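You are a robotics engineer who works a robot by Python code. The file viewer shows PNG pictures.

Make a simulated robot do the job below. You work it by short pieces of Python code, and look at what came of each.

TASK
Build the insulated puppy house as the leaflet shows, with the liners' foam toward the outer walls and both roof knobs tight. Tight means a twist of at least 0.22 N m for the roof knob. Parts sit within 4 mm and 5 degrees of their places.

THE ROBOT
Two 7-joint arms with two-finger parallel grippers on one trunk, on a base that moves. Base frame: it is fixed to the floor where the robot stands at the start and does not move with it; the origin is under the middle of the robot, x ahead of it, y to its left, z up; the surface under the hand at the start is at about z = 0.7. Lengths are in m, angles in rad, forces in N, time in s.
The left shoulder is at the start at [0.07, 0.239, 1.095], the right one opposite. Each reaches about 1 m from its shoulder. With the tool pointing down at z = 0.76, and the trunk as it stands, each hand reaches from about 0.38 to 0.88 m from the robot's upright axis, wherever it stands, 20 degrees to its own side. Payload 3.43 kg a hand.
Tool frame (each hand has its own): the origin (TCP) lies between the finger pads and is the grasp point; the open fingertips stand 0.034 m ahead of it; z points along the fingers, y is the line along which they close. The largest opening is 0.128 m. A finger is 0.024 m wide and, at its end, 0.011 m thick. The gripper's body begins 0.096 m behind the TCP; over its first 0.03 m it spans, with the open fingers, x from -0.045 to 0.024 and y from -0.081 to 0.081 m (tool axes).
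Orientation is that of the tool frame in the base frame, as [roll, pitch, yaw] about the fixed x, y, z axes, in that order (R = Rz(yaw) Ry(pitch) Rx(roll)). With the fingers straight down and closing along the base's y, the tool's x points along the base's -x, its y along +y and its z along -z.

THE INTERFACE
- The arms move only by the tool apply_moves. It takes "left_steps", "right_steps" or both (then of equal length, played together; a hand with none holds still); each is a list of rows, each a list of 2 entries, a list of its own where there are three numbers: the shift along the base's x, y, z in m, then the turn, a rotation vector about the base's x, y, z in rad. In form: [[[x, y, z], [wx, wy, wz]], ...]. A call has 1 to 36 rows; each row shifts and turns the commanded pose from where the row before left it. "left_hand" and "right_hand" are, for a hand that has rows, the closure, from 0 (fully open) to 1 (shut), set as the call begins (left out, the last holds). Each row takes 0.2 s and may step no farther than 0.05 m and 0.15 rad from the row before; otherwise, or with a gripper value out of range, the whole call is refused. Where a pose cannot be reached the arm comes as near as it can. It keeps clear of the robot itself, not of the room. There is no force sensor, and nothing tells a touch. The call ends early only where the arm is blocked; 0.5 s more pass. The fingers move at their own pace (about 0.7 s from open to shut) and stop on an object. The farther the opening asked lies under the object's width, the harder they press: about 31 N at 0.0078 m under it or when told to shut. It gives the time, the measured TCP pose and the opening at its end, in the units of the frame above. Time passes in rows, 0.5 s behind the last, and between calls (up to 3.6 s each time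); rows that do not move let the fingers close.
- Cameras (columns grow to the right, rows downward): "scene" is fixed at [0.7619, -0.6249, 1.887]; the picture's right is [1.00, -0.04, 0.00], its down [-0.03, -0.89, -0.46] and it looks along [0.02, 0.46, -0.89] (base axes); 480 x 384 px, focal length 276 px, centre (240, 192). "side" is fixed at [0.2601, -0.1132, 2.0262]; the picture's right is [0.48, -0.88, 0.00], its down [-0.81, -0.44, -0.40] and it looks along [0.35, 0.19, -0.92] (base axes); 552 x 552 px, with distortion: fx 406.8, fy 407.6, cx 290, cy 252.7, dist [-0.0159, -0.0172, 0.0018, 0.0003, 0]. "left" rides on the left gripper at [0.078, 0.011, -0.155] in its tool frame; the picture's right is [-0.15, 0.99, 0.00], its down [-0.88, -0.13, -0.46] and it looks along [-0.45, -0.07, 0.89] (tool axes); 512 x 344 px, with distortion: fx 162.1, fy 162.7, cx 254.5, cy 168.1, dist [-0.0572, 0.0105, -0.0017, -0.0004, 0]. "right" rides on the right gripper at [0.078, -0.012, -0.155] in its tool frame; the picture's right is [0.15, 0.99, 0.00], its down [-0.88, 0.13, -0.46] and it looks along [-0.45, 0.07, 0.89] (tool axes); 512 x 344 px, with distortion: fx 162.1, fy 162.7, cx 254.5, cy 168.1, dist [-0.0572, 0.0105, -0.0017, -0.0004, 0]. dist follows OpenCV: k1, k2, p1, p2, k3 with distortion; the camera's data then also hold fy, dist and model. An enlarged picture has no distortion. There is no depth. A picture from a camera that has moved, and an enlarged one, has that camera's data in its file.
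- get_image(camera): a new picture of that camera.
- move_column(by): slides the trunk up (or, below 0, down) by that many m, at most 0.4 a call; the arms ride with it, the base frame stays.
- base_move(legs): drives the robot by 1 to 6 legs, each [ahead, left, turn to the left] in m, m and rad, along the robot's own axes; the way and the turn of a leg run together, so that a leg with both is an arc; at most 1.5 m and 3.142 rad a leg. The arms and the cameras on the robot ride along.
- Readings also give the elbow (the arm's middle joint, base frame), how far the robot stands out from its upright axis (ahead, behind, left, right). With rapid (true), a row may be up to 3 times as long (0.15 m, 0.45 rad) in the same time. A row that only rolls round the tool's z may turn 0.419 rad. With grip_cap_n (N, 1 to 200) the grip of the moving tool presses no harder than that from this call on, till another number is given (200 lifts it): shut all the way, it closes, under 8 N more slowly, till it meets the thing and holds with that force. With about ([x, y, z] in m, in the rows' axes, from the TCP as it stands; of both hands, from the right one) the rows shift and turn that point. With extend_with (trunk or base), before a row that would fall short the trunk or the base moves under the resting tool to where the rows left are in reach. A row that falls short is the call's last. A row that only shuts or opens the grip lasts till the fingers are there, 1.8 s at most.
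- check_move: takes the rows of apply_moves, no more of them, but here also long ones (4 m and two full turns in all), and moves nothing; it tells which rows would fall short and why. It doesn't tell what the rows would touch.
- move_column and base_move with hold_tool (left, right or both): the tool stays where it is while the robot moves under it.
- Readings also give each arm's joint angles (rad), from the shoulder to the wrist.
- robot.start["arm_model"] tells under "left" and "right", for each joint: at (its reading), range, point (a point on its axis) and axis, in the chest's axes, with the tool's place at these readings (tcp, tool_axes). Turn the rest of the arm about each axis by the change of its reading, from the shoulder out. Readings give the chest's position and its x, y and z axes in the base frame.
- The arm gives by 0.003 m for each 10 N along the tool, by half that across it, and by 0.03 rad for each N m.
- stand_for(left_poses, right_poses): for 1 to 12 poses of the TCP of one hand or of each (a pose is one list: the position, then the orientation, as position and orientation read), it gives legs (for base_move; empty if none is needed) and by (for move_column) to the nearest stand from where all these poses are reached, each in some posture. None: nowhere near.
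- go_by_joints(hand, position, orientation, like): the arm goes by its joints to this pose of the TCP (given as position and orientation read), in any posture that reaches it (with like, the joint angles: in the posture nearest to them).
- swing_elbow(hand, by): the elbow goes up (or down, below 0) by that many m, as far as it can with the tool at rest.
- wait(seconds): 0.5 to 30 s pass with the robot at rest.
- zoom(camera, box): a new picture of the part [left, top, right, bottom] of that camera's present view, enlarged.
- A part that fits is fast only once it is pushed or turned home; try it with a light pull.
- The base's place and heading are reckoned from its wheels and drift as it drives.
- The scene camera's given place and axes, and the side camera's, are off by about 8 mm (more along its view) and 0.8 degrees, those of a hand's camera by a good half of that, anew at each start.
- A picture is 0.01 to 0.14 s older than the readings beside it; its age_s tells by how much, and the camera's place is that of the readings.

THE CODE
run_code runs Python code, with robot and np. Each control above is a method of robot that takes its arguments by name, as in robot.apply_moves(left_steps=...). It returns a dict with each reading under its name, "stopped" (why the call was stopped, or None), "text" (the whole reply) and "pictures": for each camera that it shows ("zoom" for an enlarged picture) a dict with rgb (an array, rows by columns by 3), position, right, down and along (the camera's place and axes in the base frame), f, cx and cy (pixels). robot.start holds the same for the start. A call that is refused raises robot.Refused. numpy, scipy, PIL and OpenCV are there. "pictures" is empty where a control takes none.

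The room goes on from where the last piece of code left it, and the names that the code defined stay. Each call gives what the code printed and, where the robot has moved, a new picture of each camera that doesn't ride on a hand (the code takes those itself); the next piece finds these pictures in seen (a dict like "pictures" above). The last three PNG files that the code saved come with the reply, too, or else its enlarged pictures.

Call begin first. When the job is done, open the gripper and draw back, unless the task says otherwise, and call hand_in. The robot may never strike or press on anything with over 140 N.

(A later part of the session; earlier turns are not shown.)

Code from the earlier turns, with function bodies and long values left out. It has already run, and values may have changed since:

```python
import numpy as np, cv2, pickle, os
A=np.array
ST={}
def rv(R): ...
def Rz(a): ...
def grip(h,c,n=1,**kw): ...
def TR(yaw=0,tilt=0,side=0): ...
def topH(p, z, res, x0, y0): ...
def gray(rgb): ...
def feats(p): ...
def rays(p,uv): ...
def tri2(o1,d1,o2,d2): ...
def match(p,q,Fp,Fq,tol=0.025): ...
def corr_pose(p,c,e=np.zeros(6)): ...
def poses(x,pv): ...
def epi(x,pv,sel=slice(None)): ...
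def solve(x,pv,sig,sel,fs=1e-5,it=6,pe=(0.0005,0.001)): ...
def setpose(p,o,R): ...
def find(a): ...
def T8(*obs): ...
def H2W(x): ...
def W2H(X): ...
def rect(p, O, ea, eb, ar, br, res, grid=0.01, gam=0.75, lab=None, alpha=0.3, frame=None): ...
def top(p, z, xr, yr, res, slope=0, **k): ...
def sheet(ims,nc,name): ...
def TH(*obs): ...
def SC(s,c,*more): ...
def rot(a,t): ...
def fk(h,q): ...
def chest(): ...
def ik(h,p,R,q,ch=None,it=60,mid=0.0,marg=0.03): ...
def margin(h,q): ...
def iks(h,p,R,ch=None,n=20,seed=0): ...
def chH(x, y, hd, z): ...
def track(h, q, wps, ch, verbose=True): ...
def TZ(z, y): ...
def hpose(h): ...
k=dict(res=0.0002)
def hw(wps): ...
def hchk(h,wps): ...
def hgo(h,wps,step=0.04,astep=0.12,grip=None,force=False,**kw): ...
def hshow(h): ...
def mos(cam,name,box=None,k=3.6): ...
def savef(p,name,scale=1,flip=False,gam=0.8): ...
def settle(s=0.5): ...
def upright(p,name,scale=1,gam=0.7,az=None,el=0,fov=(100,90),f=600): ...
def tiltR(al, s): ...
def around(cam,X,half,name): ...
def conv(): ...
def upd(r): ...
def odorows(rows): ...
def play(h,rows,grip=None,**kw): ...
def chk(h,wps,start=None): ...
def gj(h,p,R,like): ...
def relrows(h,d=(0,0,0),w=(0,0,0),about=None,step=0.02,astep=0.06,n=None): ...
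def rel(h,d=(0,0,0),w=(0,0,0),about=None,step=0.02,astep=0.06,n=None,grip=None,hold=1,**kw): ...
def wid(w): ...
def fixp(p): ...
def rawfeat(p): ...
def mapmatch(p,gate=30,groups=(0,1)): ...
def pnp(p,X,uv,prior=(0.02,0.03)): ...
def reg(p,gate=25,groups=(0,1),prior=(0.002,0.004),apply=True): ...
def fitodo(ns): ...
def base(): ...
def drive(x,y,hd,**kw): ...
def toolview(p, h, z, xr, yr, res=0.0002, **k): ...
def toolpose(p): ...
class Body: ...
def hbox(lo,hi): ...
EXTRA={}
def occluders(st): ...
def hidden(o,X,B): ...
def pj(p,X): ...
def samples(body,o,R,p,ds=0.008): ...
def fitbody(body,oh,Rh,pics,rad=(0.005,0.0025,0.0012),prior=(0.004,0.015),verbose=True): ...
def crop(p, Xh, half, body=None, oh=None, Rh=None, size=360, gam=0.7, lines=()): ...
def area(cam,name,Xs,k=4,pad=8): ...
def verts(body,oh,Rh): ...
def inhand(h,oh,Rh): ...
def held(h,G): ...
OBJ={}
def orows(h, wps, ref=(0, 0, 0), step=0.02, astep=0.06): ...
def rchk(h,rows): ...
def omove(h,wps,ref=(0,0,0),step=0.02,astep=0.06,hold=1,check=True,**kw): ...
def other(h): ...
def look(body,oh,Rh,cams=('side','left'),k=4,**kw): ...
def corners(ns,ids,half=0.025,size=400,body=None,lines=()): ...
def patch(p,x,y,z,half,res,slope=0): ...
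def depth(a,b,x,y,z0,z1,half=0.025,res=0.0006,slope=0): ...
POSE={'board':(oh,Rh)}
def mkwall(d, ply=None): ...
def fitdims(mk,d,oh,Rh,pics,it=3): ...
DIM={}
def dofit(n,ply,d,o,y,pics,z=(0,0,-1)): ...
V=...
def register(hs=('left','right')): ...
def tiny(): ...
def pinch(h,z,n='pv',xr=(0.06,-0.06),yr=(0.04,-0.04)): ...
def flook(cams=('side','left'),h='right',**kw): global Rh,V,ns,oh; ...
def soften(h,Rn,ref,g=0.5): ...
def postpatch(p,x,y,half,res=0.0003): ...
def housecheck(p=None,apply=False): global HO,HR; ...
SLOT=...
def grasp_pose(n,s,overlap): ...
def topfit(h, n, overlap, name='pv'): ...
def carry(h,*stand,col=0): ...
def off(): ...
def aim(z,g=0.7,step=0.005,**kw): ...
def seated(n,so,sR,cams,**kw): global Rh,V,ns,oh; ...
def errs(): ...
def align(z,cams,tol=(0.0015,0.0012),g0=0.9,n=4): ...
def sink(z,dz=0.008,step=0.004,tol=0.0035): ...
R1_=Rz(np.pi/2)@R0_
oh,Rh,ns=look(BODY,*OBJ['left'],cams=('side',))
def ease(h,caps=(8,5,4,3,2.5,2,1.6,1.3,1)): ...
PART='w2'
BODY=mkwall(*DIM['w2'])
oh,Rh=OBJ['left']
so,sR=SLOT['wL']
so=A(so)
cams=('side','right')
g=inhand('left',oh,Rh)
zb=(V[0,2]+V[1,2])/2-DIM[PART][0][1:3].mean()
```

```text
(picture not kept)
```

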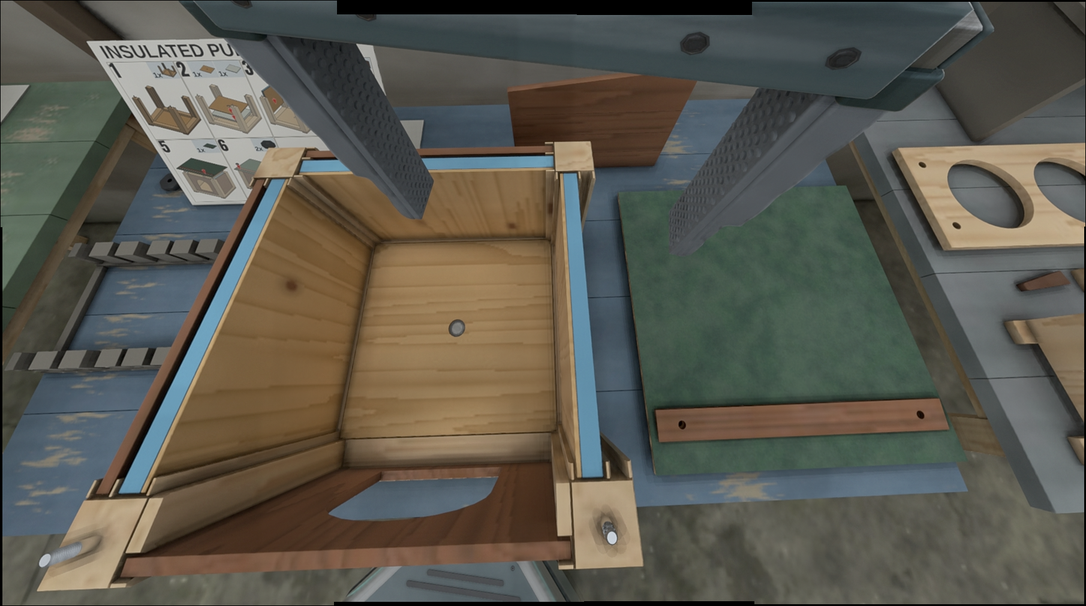

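```python
EXTRA['wL']=((-0.141,0.184,0.75),(0.141,0.194,0.984))
hgo('right',[((0.0,-0.14,1.24),TZ((0,0,-1),(1,-0.45,0)))]); hgo('left',[((-0.1,0.3,1.24),TR(-25,0))],grip=0)
drive(-0.45,-0.30,20); hshow('right'); hshow('left'); hgo('left',[((0.0,0.12,1.22),TR(0,0))]); hshow('left')
PART='w1'; HAND='right'; OV=0.013; gp,gR=grasp_pose('w1',-1,OV); print(gp,gR[:,1])
hgo('right',[(gp+A([-0.02,0,0.2]),gR)],grip=wid(0.036)); settle(); ok=register()
del EXTRA['w1']; area('side','s',verts(mkwall(*DIM['w1']),*POSE['w1'])); print(fitbody(mkwall(*DIM['w1']),*POSE['w1'],['s',ok[-1]])[0])
hgo('right',[(gp+A([0,0,0.05]),gR)],step=0.02); hgo('right',[(gp,gR)],step=0.012); settle(); hshow('right'); topfit('right','w1',OV)
```

```text
base [-0.45  -0.304 19.906] None
right H [ 0.2306 -0.1862  1.2409] z [ 0.0009 -0.0049 -1.    ] y [0.9978 0.0666 0.0006] w 0.128 q [ 1.78  0.43 -1.6   1.41 -1.4   1.66 -0.3 ] elb [ 0.118 -0.509  1.446]
left H [-0.0641  0.1552  1.2418] z [ 0.0007  0.0056 -1.    ] y [-0.057   0.9984  0.0056] w 0.128 q [ 2.19  0.92 -2.05  2.03  1.9  -1.44  0.71] elb [-0.356  0.329  1.515]
left H [0.0031 0.122  1.2182] z [-0.      0.0006 -1.    ] y [-0.001   1.      0.0006] w 0.128 q [ 2.08  0.75 -2.02  1.89  1.89 -1.38  0.68] elb [-0.281  0.304  1.512]
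[ 0.3144 -0.2327  0.9783] [ 0.9999  0.013  -0.0005]
reg le151 n 629 inl [(0, 320, 418), (1, 35, 211)] d mm [ 1.3 -2.4 -0.8] mrad [-0.5  0.6 -3.6] sd [0.1 0.1 0.1 0.1 0.2 0.1]
reg le151 n 424 inl [(0, 322, 367), (1, 35, 57)] d mm [-0.  0.  0.] mrad [-0. -0. -0.] sd [0.1 0.1 0.1 0.1 0.2 0.1]
reg ri152 n 139 inl [(0, 83, 99), (1, 14, 40)] d mm [-1.9 -4.2  1. ] mrad [ 1.9  1.3 -3.8] sd [0.2 0.1 0.4 0.3 0.4 0.3]
reg ri152 n 110 inl [(0, 83, 90), (1, 14, 20)] d mm [ 0. -0.  0.] mrad [0. 0. 0.] sd [0.2 0.1 0.4 0.3 0.4 0.3]
odo [ 0.0041 -0.0029 -0.0148] res [[-1.2 -0.7  1.1  0.5 -0.2 -0.5]
 [ 1.2  0.7 -1.5 -0.8 -1.3 -0.4]]
base [-0.451 -0.305 19.651]
fit [('s', 174, 174, 0.22), ('ri152', 172, 172, 0.18)] d mm [ 0.3 -0.1 -0.3] mrad [-1.3 -1.1  0.2] sd [0.2 0.3 0.3 1.5 1.  0.8]
[ 0.3145 -0.229   0.7003]
right H [ 0.3146 -0.2337  0.9796] z [-0.0065 -0.0071 -1.    ] y [ 0.9999  0.0091 -0.0066] w 0.0358 q [ 1.42  0.41 -1.7   1.09 -1.61  1.35 -0.54] elb [ 0.12  -0.502  1.297]
at 628 s; pictures: scene, side, b.png
```

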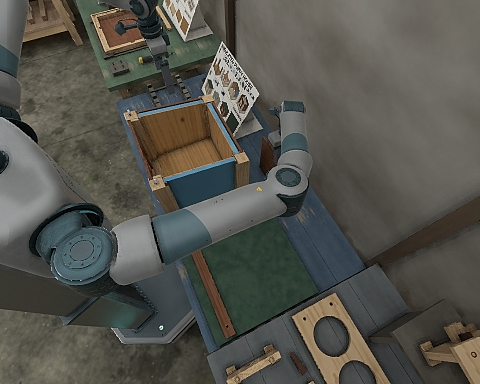

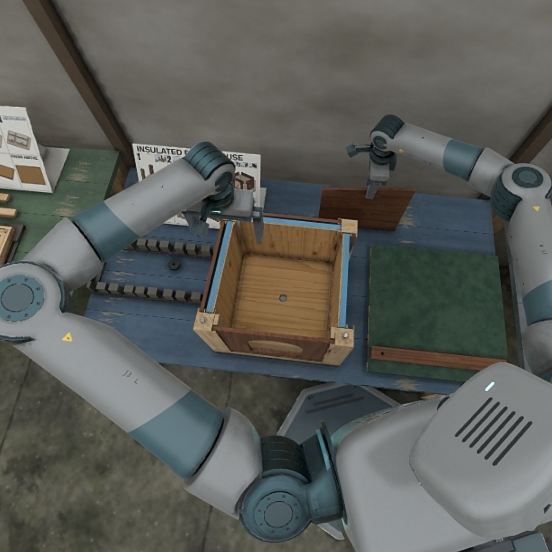

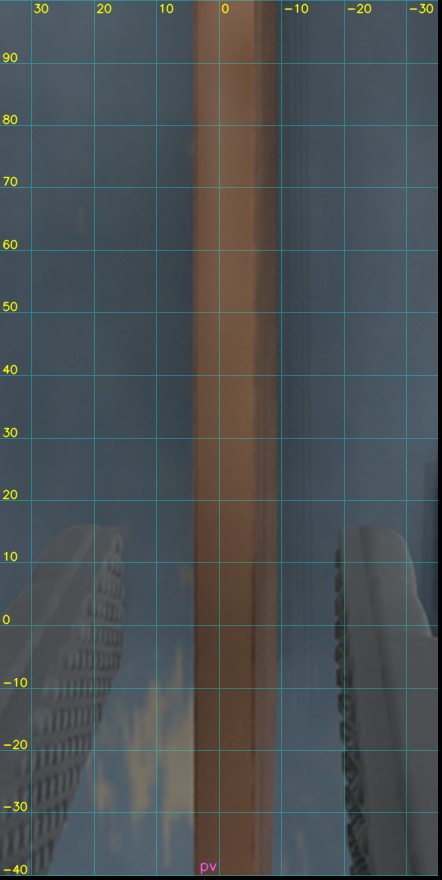

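```python
grip('right',1.0,n=6,grip_cap_n=200); hshow('right'); OBJ['right']=POSE['w1']; BODY=mkwall(*DIM['w1'])
oh,Rh=OBJ['right']; omove('right',[(oh+A([0,0,0.04]),None)],step=0.008); so,sR=SLOT['wR']; so=A(so); assert ST['right_grip_width']>0.008
omove('right',[((0.314,-0.229,1.03),None),((0.24,-0.23,1.08),None),((0.14,-0.22,1.085),Rz(-0.7)@Rh),((0.03,so[1],1.085),sR),((0,so[1],1.08),sR),((0,so[1],1.045),sR)],step=0.018,astep=0.07)
cams=('side','left'); flook(cams,h='right'); off(); g=inhand('right',oh,Rh); print(g[0],rv(g[1]@Rz(np.pi))); corners(ns,(2,3,6,7),body=BODY,size=260)
```

```text
right H [ 0.3146 -0.2334  0.9796] z [-0.0005 -0.006  -1.    ] y [ 0.9999  0.0112 -0.0006] w 0.0097 q [ 1.42  0.41 -1.7   1.1  -1.62  1.34 -0.53] elb [ 0.115 -0.502  1.297]
lag mm [-0.8 -0.3 -2.8] mrad [-2.  1. -1.] w 0.0097 q [ 1.47  0.43 -1.68  1.15 -1.6   1.4  -0.51] elb [ 0.12 -0.51  1.32]
lag mm [ 2.1 -0.9  2.3] mrad [-3.6  0.4  1.9] w 0.0097 q [ 2.22  0.4  -1.78  1.99 -1.    1.4   1.82] elb [ 0.05 -0.52  1.6 ]
reg le154 n 381 inl [(0, 289, 322), (1, 36, 59)] d mm [ 1.   0.1 -0.8] mrad [-0.4  0.6  0.8] sd [0.2 0.1 0.1 0.1 0.2 0.1]
fit [('si153', 137, 137, 0.14), ('le154', 42, 42, 0.1)] d mm [ 0.6 -0.9 -0.3] mrad [-1.3  1.6 -0. ] sd [0.2 0.2 0.2 0.8 1.2 1.2]
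[[0.1415, -0.1848, 1.2808], [-0.1396, -0.1848, 1.3209], [-0.14, -0.1851, 1.0449], [0.1412, -0.1851, 1.0445]]
ends (along,across,z) mm [[-0.6, -0.9, 1044.5], [-0.6, -0.9, 1044.9]] tilt mrad [-1.3  1.6 -0. ]
[ 0.0057 -0.0001  0.2788] [ 0.0013  0.0074 -0.001 ]
at 643 s; pictures: scene, side, t.png, b.png
```

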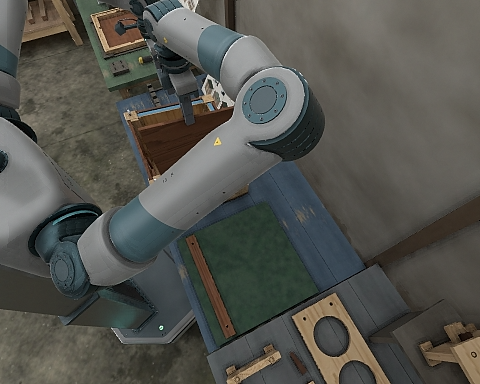

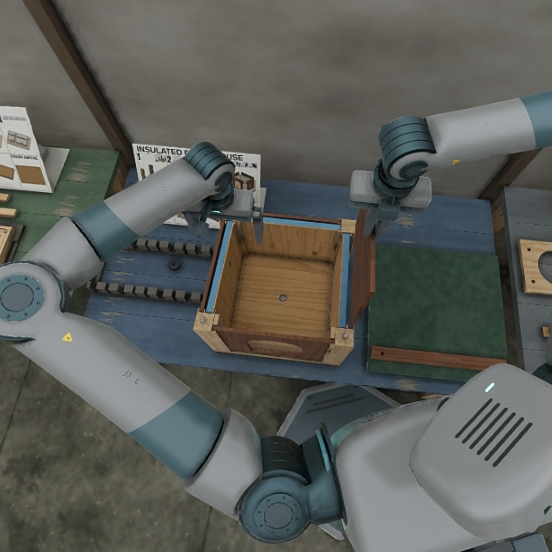

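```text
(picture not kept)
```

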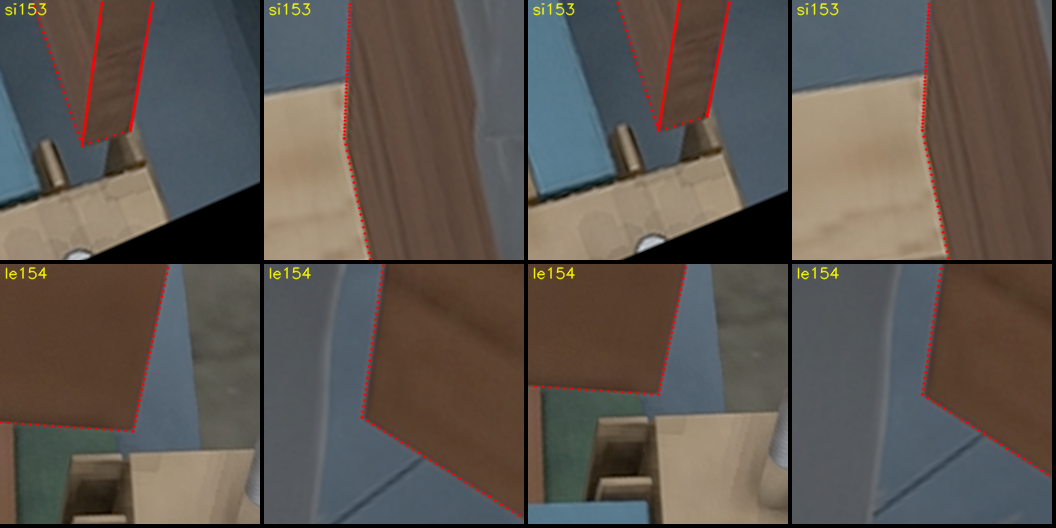

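```python
align(1.033,cams,g0=0.6); sink(0.996,dz=0.007); flook(cams,h='right'); off()
if errs()[1]>0.0012 or errs()[0]>0.0015: align(0.994,cams,g0=0.6)
sink(0.963,dz=0.007); flook(cams,h='right'); off(); corners(ns,(2,3,6,7),body=BODY,size=200)
```

```text
lag mm [-1.8  0.4 -0.2] mrad [ 1.2  0.9 -0. ] w 0.0097 q [ 2.2   0.4  -1.79  2.01 -1.02  1.38  1.84] elb [ 0.05 -0.52  1.6 ]
reg le156 n 386 inl [(0, 290, 331), (1, 29, 55)] d mm [ 0.7  0.2 -0.8] mrad [-0.6  0.4  0.7] sd [0.2 0.1 0.1 0.1 0.2 0.1]
fit [('si155', 136, 134, 0.16), ('le156', 43, 43, 0.1)] d mm [-1.   0.4 -0.2] mrad [ 0.2  1.5 -0.4] sd [0.2 0.2 0.3 0.8 1.2 1.2]
[[0.1404, -0.1842, 1.2688], [-0.1408, -0.1841, 1.3091], [-0.1414, -0.1841, 1.0331], [0.1398, -0.1843, 1.0325]]
ends (along,across,z) mm [[0.8, -0.0, 1032.5], [0.8, 0.1, 1033.1]] tilt mrad [-0.3  2.2 -0.4]
z lags [-0.5, -1.5, -1.5, -1.0, -0.1, -1.3] last [ 1.5  1.  -1.3] [-2.  0.  0.]
reg le158 n 369 inl [(0, 277, 324), (1, 29, 45)] d mm [ 0.7  0.2 -0.7] mrad [-0.7  0.3  0.7] sd [0.2 0.1 0.1 0.1 0.2 0.1]
fit [('si157', 123, 117, 0.17), ('le158', 43, 30, 0.23)] d mm [ 0.4 -0.2 -1.6] mrad [ 0.5  0.6 -2.1] sd [0.2 0.2 0.4 1.  1.5 1.5]
[[0.1409, -0.1848, 1.2303], [-0.1402, -0.1841, 1.2708], [-0.141, -0.184, 0.9948], [0.1402, -0.1848, 0.994]]
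ends (along,across,z) mm [[0.4, -0.5, 994.0], [0.4, 0.2, 994.8]] tilt mrad [ 0.3  2.7 -2.5]
z lags [1.5, -0.3, 0.4, 1.5, 1.1] last [-0.1 -0.8  1.1] [0. 0. 0.]
reg le160 n 381 inl [(0, 291, 329), (1, 28, 52)] d mm [ 0.7  0.1 -0.8] mrad [-0.5  0.4  0.8] sd [0.2 0.1 0.1 0.1 0.2 0.1]
fit [('si159', 113, 109, 0.19), ('le160', 22, 22, 0.2)] d mm [0.2 0.1 0.5] mrad [ 0.9 -0.1  0.1] sd [0.3 0.2 0.2 1.2 1.8 1.7]
[[0.1411, -0.1849, 1.1994], [-0.14, -0.1843, 1.2399], [-0.1408, -0.184, 0.9639], [0.1404, -0.1847, 0.9631]]
ends (along,across,z) mm [[0.2, -0.4, 963.1], [0.2, 0.3, 963.9]] tilt mrad [ 1.2  2.6 -2.4]
at 653 s; pictures: scene, side, t.png, b.png
```

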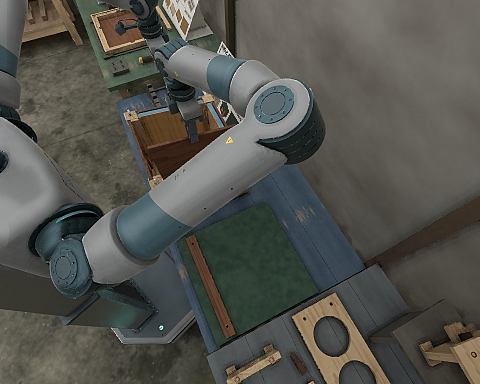

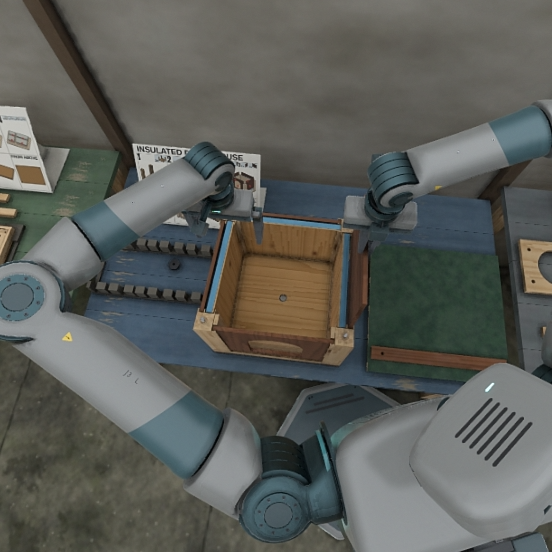

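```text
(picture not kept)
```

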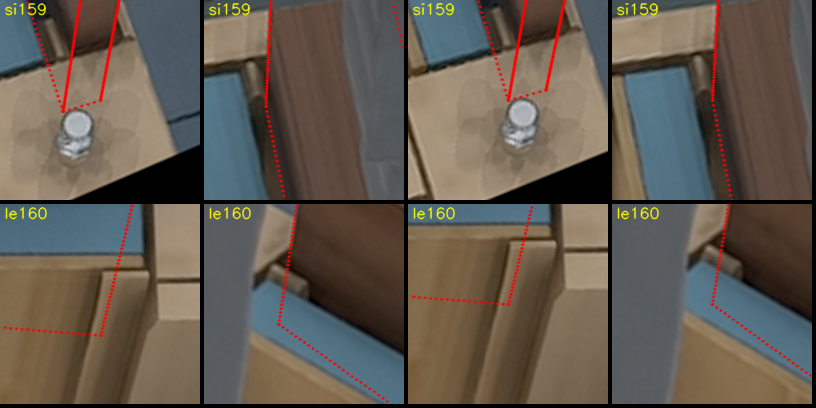

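```python
sink(0.87,dz=0.015,step=0.005); flook(cams,h='right'); off()
if errs()[1]>0.001 or errs()[0]>0.0012: aim(0.867,g=0.5)
sink(0.785,dz=0.015,step=0.005); flook(cams,h='right'); off(); hshow('right')
zb=(V[0,2]+V[1,2])/2-DIM[PART][0][1:3].mean(); print(zb); OBJ['right']=(A([*oh[:2],zb]),Rh)
sink(0.7632,dz=0.007,step=0.003); print('tip',hpose('right')[0][2]-0.034)
ease('right',(3,1)); grip('right',wid(0.022),n=3,grip_cap_n=200); rel('right',(0,0,0.04),step=0.015)
hgo('right',[((0.02,-0.25,1.2),tiltR(90,-1)),((0.08,-0.45,1.2),TZ((0,0,-1),(1,0,0)))],grip=None); settle()
b=seated('w1',so,sR,('side','left')); housecheck(); savef(ns[1],'a',0.6,True)
sheet([top(n,1.004,(-0.2,0.2),(-0.21,0.21),0.0005,slope=-0.14,grid=0.05) for n in ns],2,'b')
```

```text
z lags [-0.6, -1.3, 0.2, -0.3, 0.2, -1.4, -0.6] last [ 0.6  0.8 -0.6] [0. 0. 0.]
reg le162 n 384 inl [(0, 297, 339), (1, 27, 45)] d mm [ 0.9  0.1 -0.8] mrad [-0.5  0.5  0.8] sd [0.1 0.1 0.1 0.1 0.2 0.1]
fit [('si161', 60, 56, 0.14), ('le162', 53, 52, 0.18)] d mm [ 0.6  0.4 -1.3] mrad [-0.4 -0.5  0.6] sd [0.5 1.2 0.3 4.3 2.3 3.1]
[[0.1415, -0.1844, 1.1047], [-0.1396, -0.1839, 1.145], [-0.1402, -0.1837, 0.869], [0.141, -0.1842, 0.8684]]
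ends (along,across,z) mm [[-0.4, 0.1, 868.4], [-0.4, 0.6, 869.0]] tilt mrad [ 0.7  2.1 -1.8]
z lags [-1.1, -0.8, -1.9, -2.2, -1.3, -1.6] last [ 0.1 -0.4 -1.6] [0. 0. 0.]
reg le164 n 385 inl [(0, 290, 332), (1, 30, 53)] d mm [ 0.7  0.2 -0.7] mrad [-0.6  0.5  0.7] sd [0.1 0.1 0.1 0.1 0.2 0.1]
fit [('si163', 40, 36, 0.16), ('le164', 63, 62, 0.17)] d mm [-0.   0.5 -0.8] mrad [ 2.8  1.2 -0.4] sd [1.2 2.4 0.4 9.  5.  4.3]
[[0.1418, -0.1846, 1.02], [-0.1393, -0.1841, 1.0606], [-0.1402, -0.1831, 0.7846], [0.141, -0.1837, 0.7837]]
ends (along,across,z) mm [[-0.4, 0.5, 783.7], [-0.4, 1.1, 784.6]] tilt mrad [ 3.6  3.4 -2.2]
right H [-0.003  -0.188   1.0638] z [-0.009  -0.0026 -1.    ] y [-0.001  -1.      0.0026] w 0.0097 q [ 1.85  0.31 -2.08  2.12 -1.55  1.07  2.08] elb [ 0.109 -0.467  1.462]
0.7841368766975351
z lags [1.8, 1.2, 0.6] last [-2.  -1.7  0.6] [0. 0. 0.]
tip 1.0094999999999998
3 0.0102; 1 0.0103; 
reg le166 n 424 inl [(0, 317, 364), (1, 35, 60)] d mm [0.3 1.  1.6] mrad [ 0.7 -0.7  0.3] sd [0.1 0.1 0.1 0.1 0.2 0.1]
fit [('si165', 66, 65, 0.13), ('le166', 66, 64, 0.08)] d mm [-0.  -0.2 -0.3] mrad [ 1.  -2.   1.5] sd [2.8 1.7 0.5 5.  3.1 1.9]
w1 top corner err (along,across,up) mm [ 0.5 -0.3 -0. ]
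w1 top corner err (along,across,up) mm [ 0.6 -0.7 -0.6]
posts dx,dy mm,ncc [[-0.02, -0.01, 0.33], [0.04, -0.0, 0.9], [-0.05, -0.04, 0.92], [0.03, 0.03, 0.86]]
at 679 s; pictures: scene, side, t.png, a.png, b.png
```

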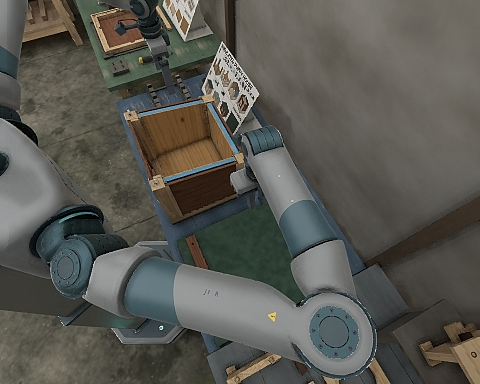

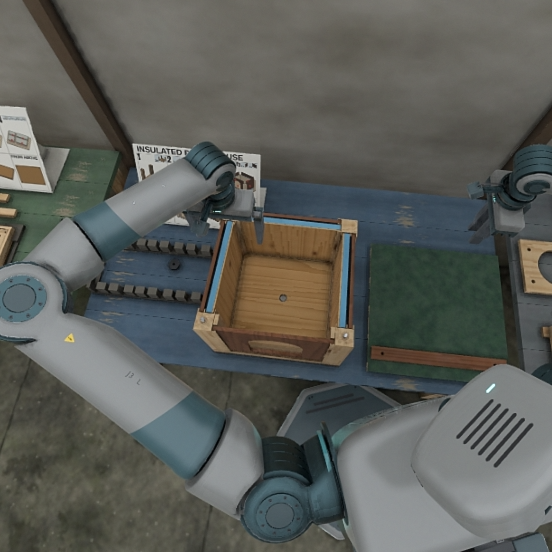

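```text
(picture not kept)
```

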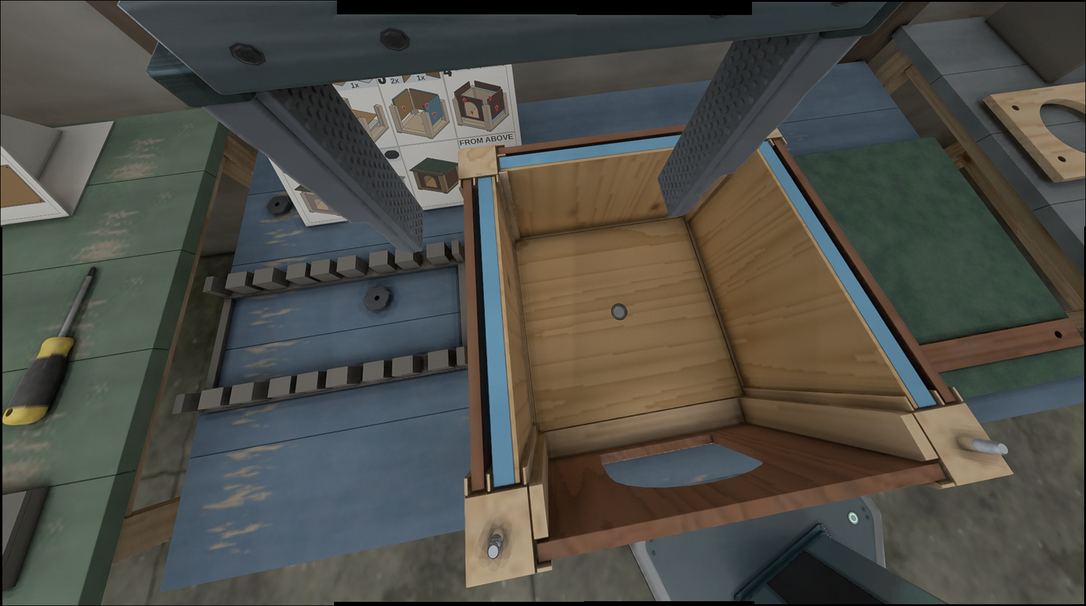

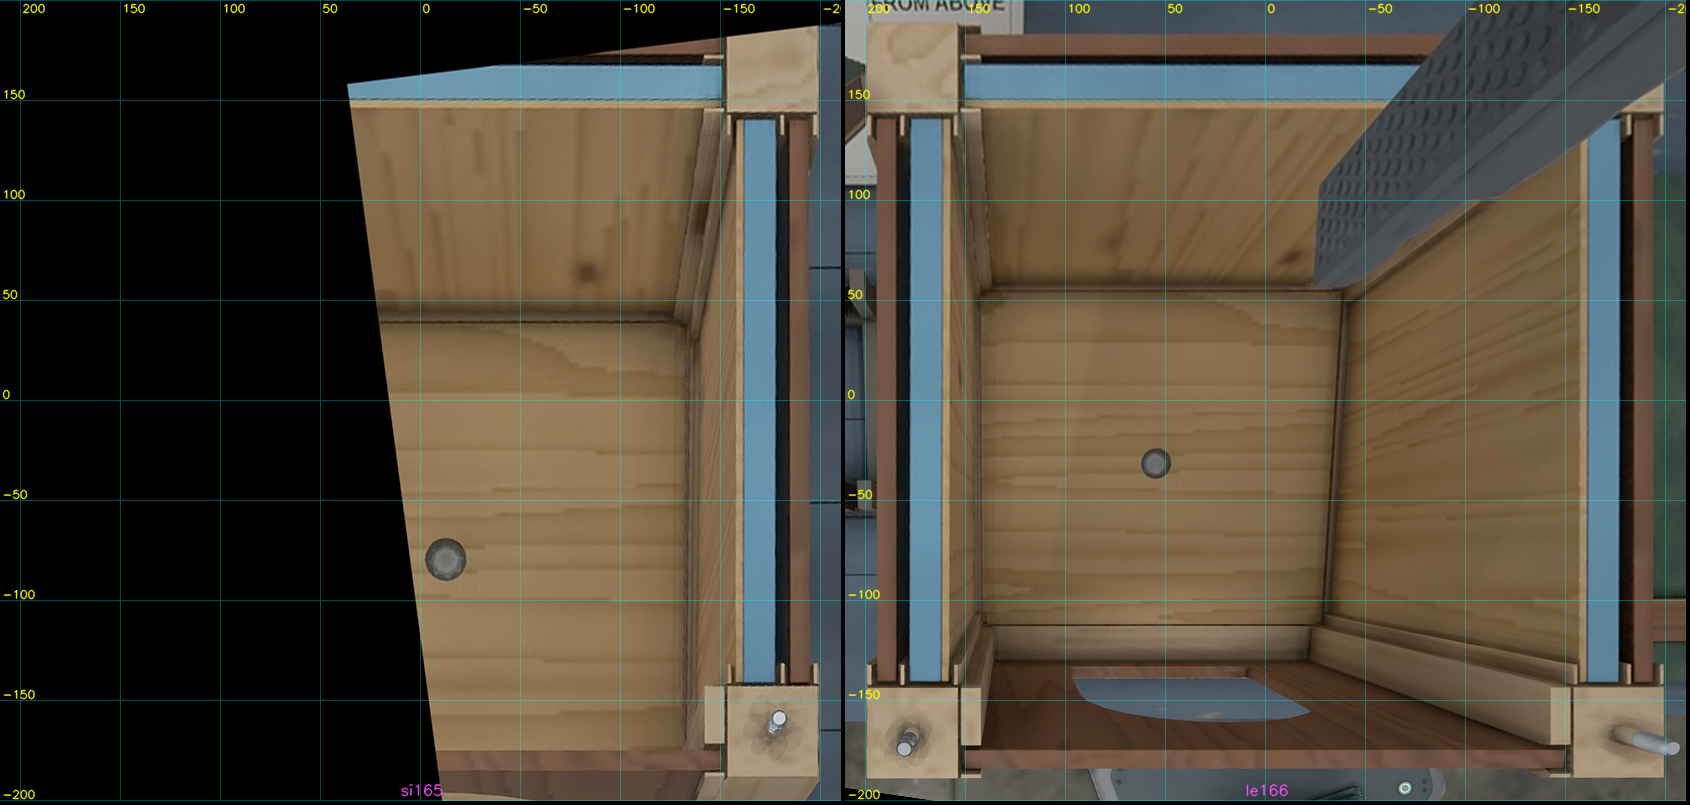

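```python
EXTRA['wR']=((-0.141,-0.194,0.75),(0.141,-0.184,0.984))
hgo('right',[((-0.06,-0.40,1.10),TZ((0,0,-1),(1,0,0)))],grip=0); settle(); reg(mos('right','Q1'),gate=8); hshow('right')
hgo('right',[((-0.02,-0.58,1.12),TZ((0,0,-1),(1,-0.5,0)))]); settle(); reg(mos('right','Q2'),gate=8); hshow('right')
k=dict(res=0.00025)
sheet([top(n,0.7265,(-0.21,-0.10),(-0.27,-0.37),**k) for n in('Q1','R0','S0','C0')]+[top(n,0.7265,(-0.21,-0.10),(-0.64,-0.74),**k) for n in('Q2','R1','S0','C0')],4,'a')
sheet([top(n,0.7335,(-0.17,-0.11),(-0.29,-0.35),res=0.00015) for n in('Q1','Q2','S0','C0')]+[top(n,0.7335,(-0.17,-0.11),(-0.66,-0.72),res=0.00015) for n in('Q1','Q2','S0','C0')],4,'b')
```

```text
NOT MOVED: right hand would fall short: row 1 (row 1: joint 4 at its end (1 is at the shoulder); short by 0.069 m and 0.0 rad; the last pose is in reach with the trunk moved by -0.2 m; with extend_with the robot looks for a place from which the rows are in reach)
Traceback (most recent call last):
  File "code94", line 2, in <module>
    hgo('right',[((-0.06,-0.40,1.10),TZ((0,0,-1),(1,0,0)))],grip=0); settle(); reg(mos('right','Q1'),gate=8); hshow('right')
    ~~~^^^^^^^^^^^^^^^^^^^^^^^^^^^^^^^^^^^^^^^^^^^^^^^^^^^^^^^^^^^^
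RuntimeError: short
at 679 s; pictures: scene, side
```

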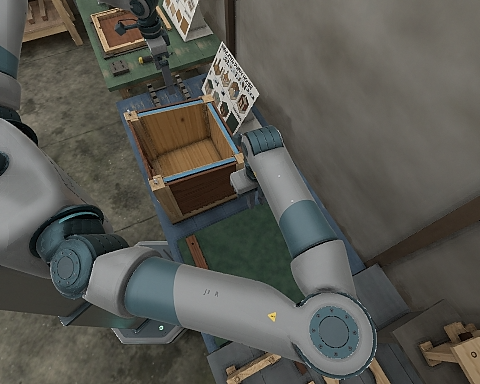

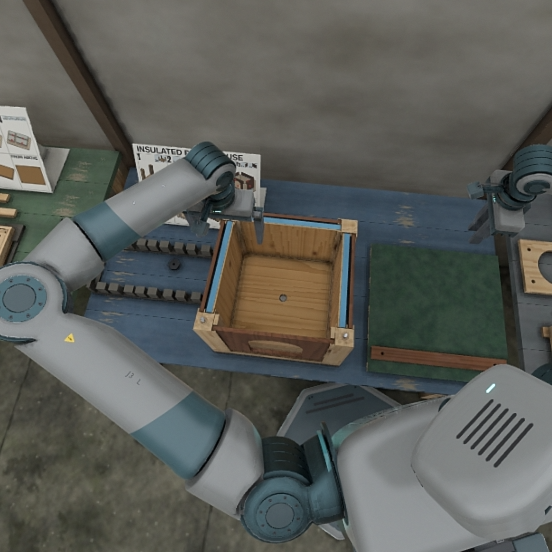

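```python
hgo('right',[((0.03,-0.42,0.95),TZ((0,0,-1),(1,0,0)))],grip=0); settle(); reg(mos('right','Q1'),gate=8); hshow('right')
hgo('right',[((0.03,-0.62,0.95),TZ((0,0,-1),(1,0,0)))]); settle(); reg(mos('right','Q2'),gate=8); hshow('right')
k=dict(res=0.00025)
sheet([top(n,0.7265,(-0.21,-0.10),(-0.27,-0.37),**k) for n in('Q1','R0','S0','C0')]+[top(n,0.7265,(-0.21,-0.10),(-0.64,-0.74),**k) for n in('Q2','R1','S0','C0')],4,'a')
sheet([top(n,0.7335,(-0.17,-0.11),(-0.29,-0.35),res=0.00015) for n in('Q1','R1','S0','C0')]+[top(n,0.7335,(-0.17,-0.11),(-0.66,-0.72),res=0.00015) for n in('Q2','R1','S0','C0')],4,'b')
```

```text
reg Q1 n 142 inl [(0, 121, 142), (1, 0, 0)] d mm [-0.9 -2.   0.1] mrad [ 1.8  0.9 -0. ] sd [0.3 0.2 0.2 0.4 0.4 0.3]
right H [ 0.0306 -0.4208  0.9496] z [-0.0016 -0.003  -1.    ] y [ 1.      0.0002 -0.0016] w 0.1281 q [ 1.56  0.95 -2.14  2.29 -1.98  1.16  0.21] elb [ 0.059 -0.723  1.334]
reg Q2 n 179 inl [(0, 144, 179), (1, 0, 0)] d mm [ 0.7 -0.7 -0.4] mrad [0.2 1.2 1.8] sd [0.2 0.2 0.1 0.3 0.3 0.2]
right H [ 0.0296 -0.6212  0.9456] z [ 0.0046 -0.     -1.    ] y [ 1.     -0.0068  0.0046] w 0.1281 q [ 1.51  1.51 -2.09  2.26 -1.98  1.13 -0.37] elb [-0.112 -0.888  1.336]
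at 684 s; pictures: scene, side, a.png, b.png
```

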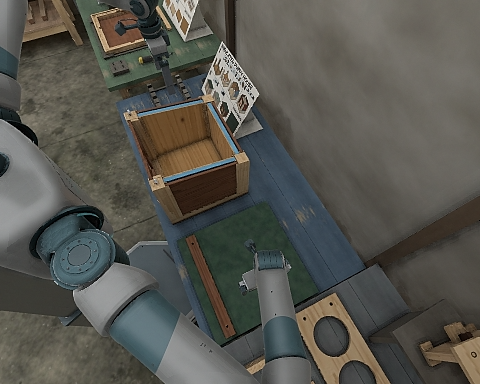

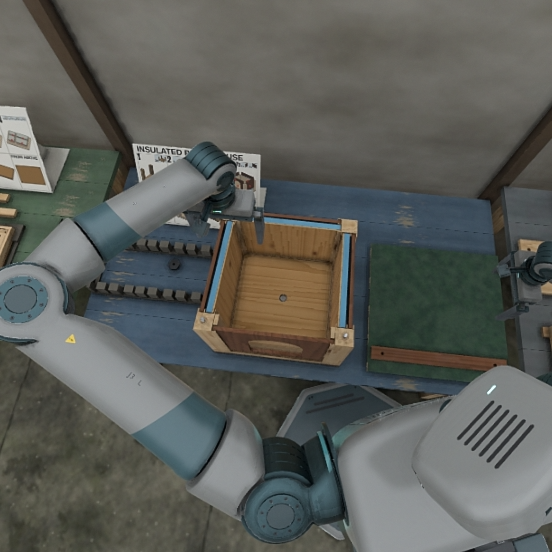

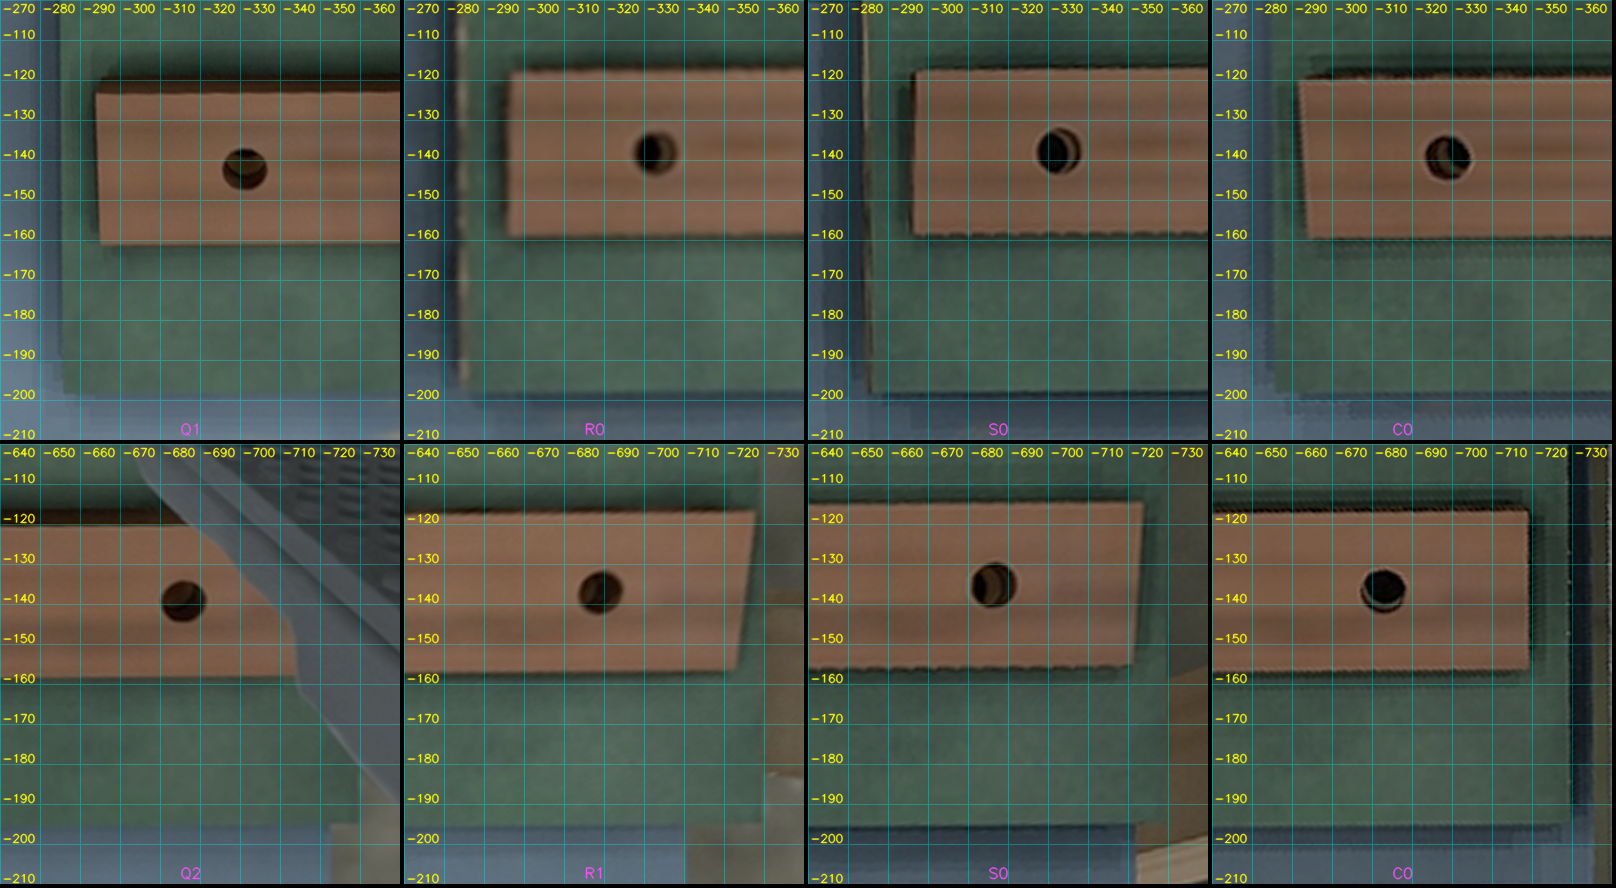

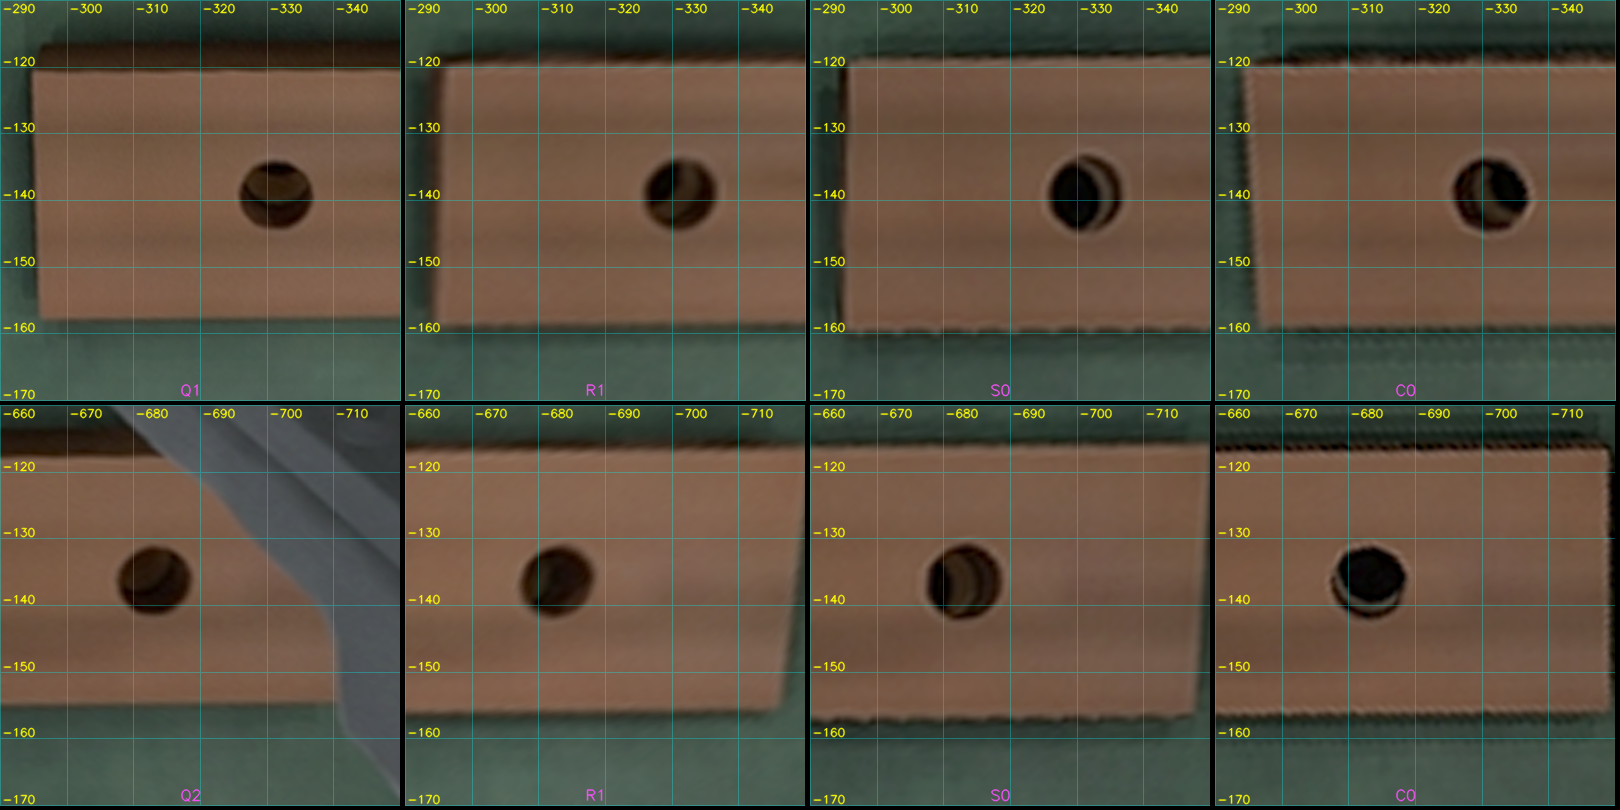

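```python
def mkroof(d):
    L,W_,t=d; b=Body([(0,0),(L,0),(L,t),(0,t)],-W_/2,W_/2)
    bt=Body([(0.039,0.0100),(0.0786,0.0100),(0.0786,0.0197),(0.039,0.0141)],-0.2112,0.2112)
    b.E=b.E+[e for e in bt.E if min(e[0][2],e[1][2])>0.012]
    nz=A([-0.139,0,0.99]); 
    for sy in(1,-1):
        P=[A([0.059,sy*0.1759,0.017])+0.0057*(np.cos(a)*A([0.99,0,0.139])+np.sin(a)*A([0,1.,0])) for a in np.arange(9)*np.pi/4]
        b.E+=[(P[i],P[i+1],nz,nz) for i in range(8)]
    return b
d,oh,Rh=fitdims(mkroof,(0.44,0.4432,0.01),A([-0.1967,-0.5075,0.7165]),Rz(0.0077),['Q1','Q2','R0','R1','R2','S0','C0','A2'])
RD=d; ROOF=mkroof(d); POSE['roof']=(oh,Rh); print(verts(ROOF,oh,Rh))
Rq=tiltR(90,-1)
hgo('right',[((0.15,-0.52,0.95),TZ((0,0,-1),(1,-1,0))),((0.275,-0.505,0.85),Rq)]); hgo('right',[((0.275,-0.505,0.747),Rq)],step=0.015); settle(); hshow('right')
mos('right','l',box=[120,0,400,240]); savef('l','a',0.6,True)
```

```text
dims mm [439.4 444.   10. ] rms 0.26 2405 o [-0.1965 -0.5076  0.7167] x [ 1.      0.0071 -0.0005] z [ 0.0005 -0.0002  1.    ]
[[-0.195  -0.7296  0.7166]
 [ 0.2444 -0.7265  0.7164]
 [ 0.2444 -0.7265  0.7264]
 [-0.1949 -0.7296  0.7266]
 [-0.1981 -0.2856  0.7167]
 [ 0.2412 -0.2825  0.7165]
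 [ 0.2412 -0.2825  0.7265]
 [-0.1981 -0.2856  0.7267]]
right H [ 0.2737 -0.5059  0.7473] z [ 0.      0.0006 -1.    ] y [-0.006  -1.     -0.0006] w 0.1281 q [ 1.13  0.76 -1.9   1.12 -1.6   0.86  0.78] elb [ 0.064 -0.661  1.204]
at 690 s; pictures: scene, side, a.png
```

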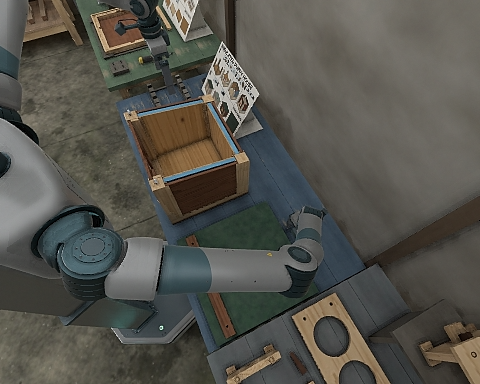

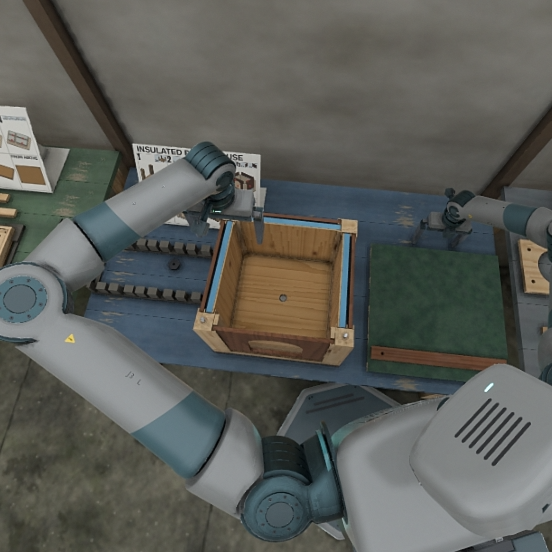

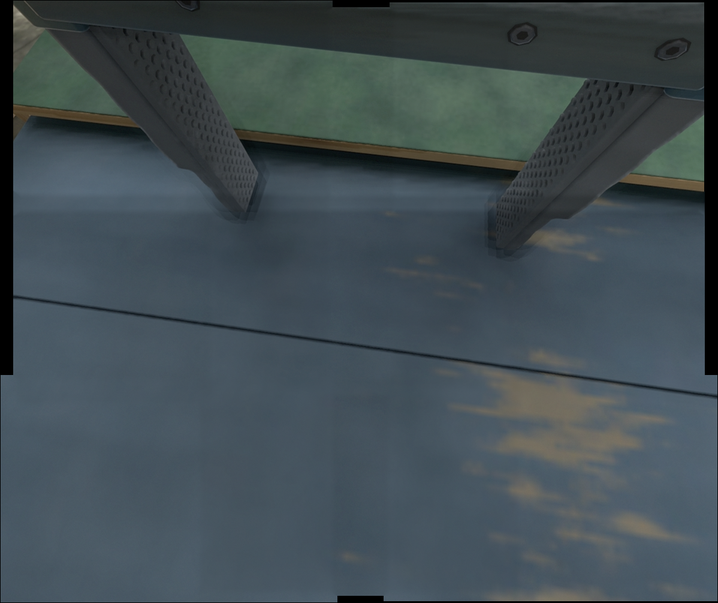

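```python
p0,R0=hpose('right'); tot=np.zeros(3)
for d in[(-0.016,0,-0.001),(-0.01,0.001,0),(-0.015,0.003,0),(-0.02,0.004,0),(-0.02,0.004,0),(-0.02,0.004,0)]:
    rel('right',d,step=0.004); tot+=d; p,R=hpose('right'); lag=p-p0-tot; print((lag*1000).round(1),(rv(R@R0.T)*1000).round(1))
    if lag[0]>0.008: break
rel('right',(0.012,0,0),step=0.006); hgo('right',[((0.2,-0.49,0.95),Rq),((0.1,-0.49,1.15),Rq)]); settle()
oh,Rh=POSE['roof']; oh,Rh,ns=look(ROOF,oh+A([-0.08,0.014,0]),np.eye(3),cams=('side','right'),rad=(0.012,0.006,0.003,0.0012),prior=(0.015,0.03)); print(oh,rv(Rh)); V=verts(ROOF,oh,Rh); POSE['roof']=(oh,Rh)
corners(ns,(2,3,6,7),body=ROOF,size=260,half=0.05)
```

```text
[ 1.6 -0.9 -0.3] [0. 0. 0.]
[3.4 0.6 0.4] [-0. -5.  7.]
[ 3.2 -1.8  0.5] [ 2. -4.  1.]
[ 2.8 -0.7  0.3] [ 1. -8.  2.]
[ 3.2 -1.8 -0. ] [  1. -10.   4.]
[ 4.  -0.4  1.5] [ -0. -10.   4.]
reg ri168 n 131 inl [(0, 86, 112), (1, 14, 19)] d mm [-0.  -0.9  0.6] mrad [ 0.4 -0.7  0.5] sd [0.2 0.3 0.1 0.4 0.4 0.2]
fit [('si167', 461, 345, 0.46), ('ri168', 369, 368, 0.42)] d mm [ 1.2 -2.8  0.5] mrad [-1.4  2.8 -1.2] sd [0.1 0.1 0.2 1.1 1.  0.4]
[-0.2753 -0.4965  0.7172] [-0.0014  0.0028 -0.0012]
at 703 s; pictures: scene, side, b.png
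```

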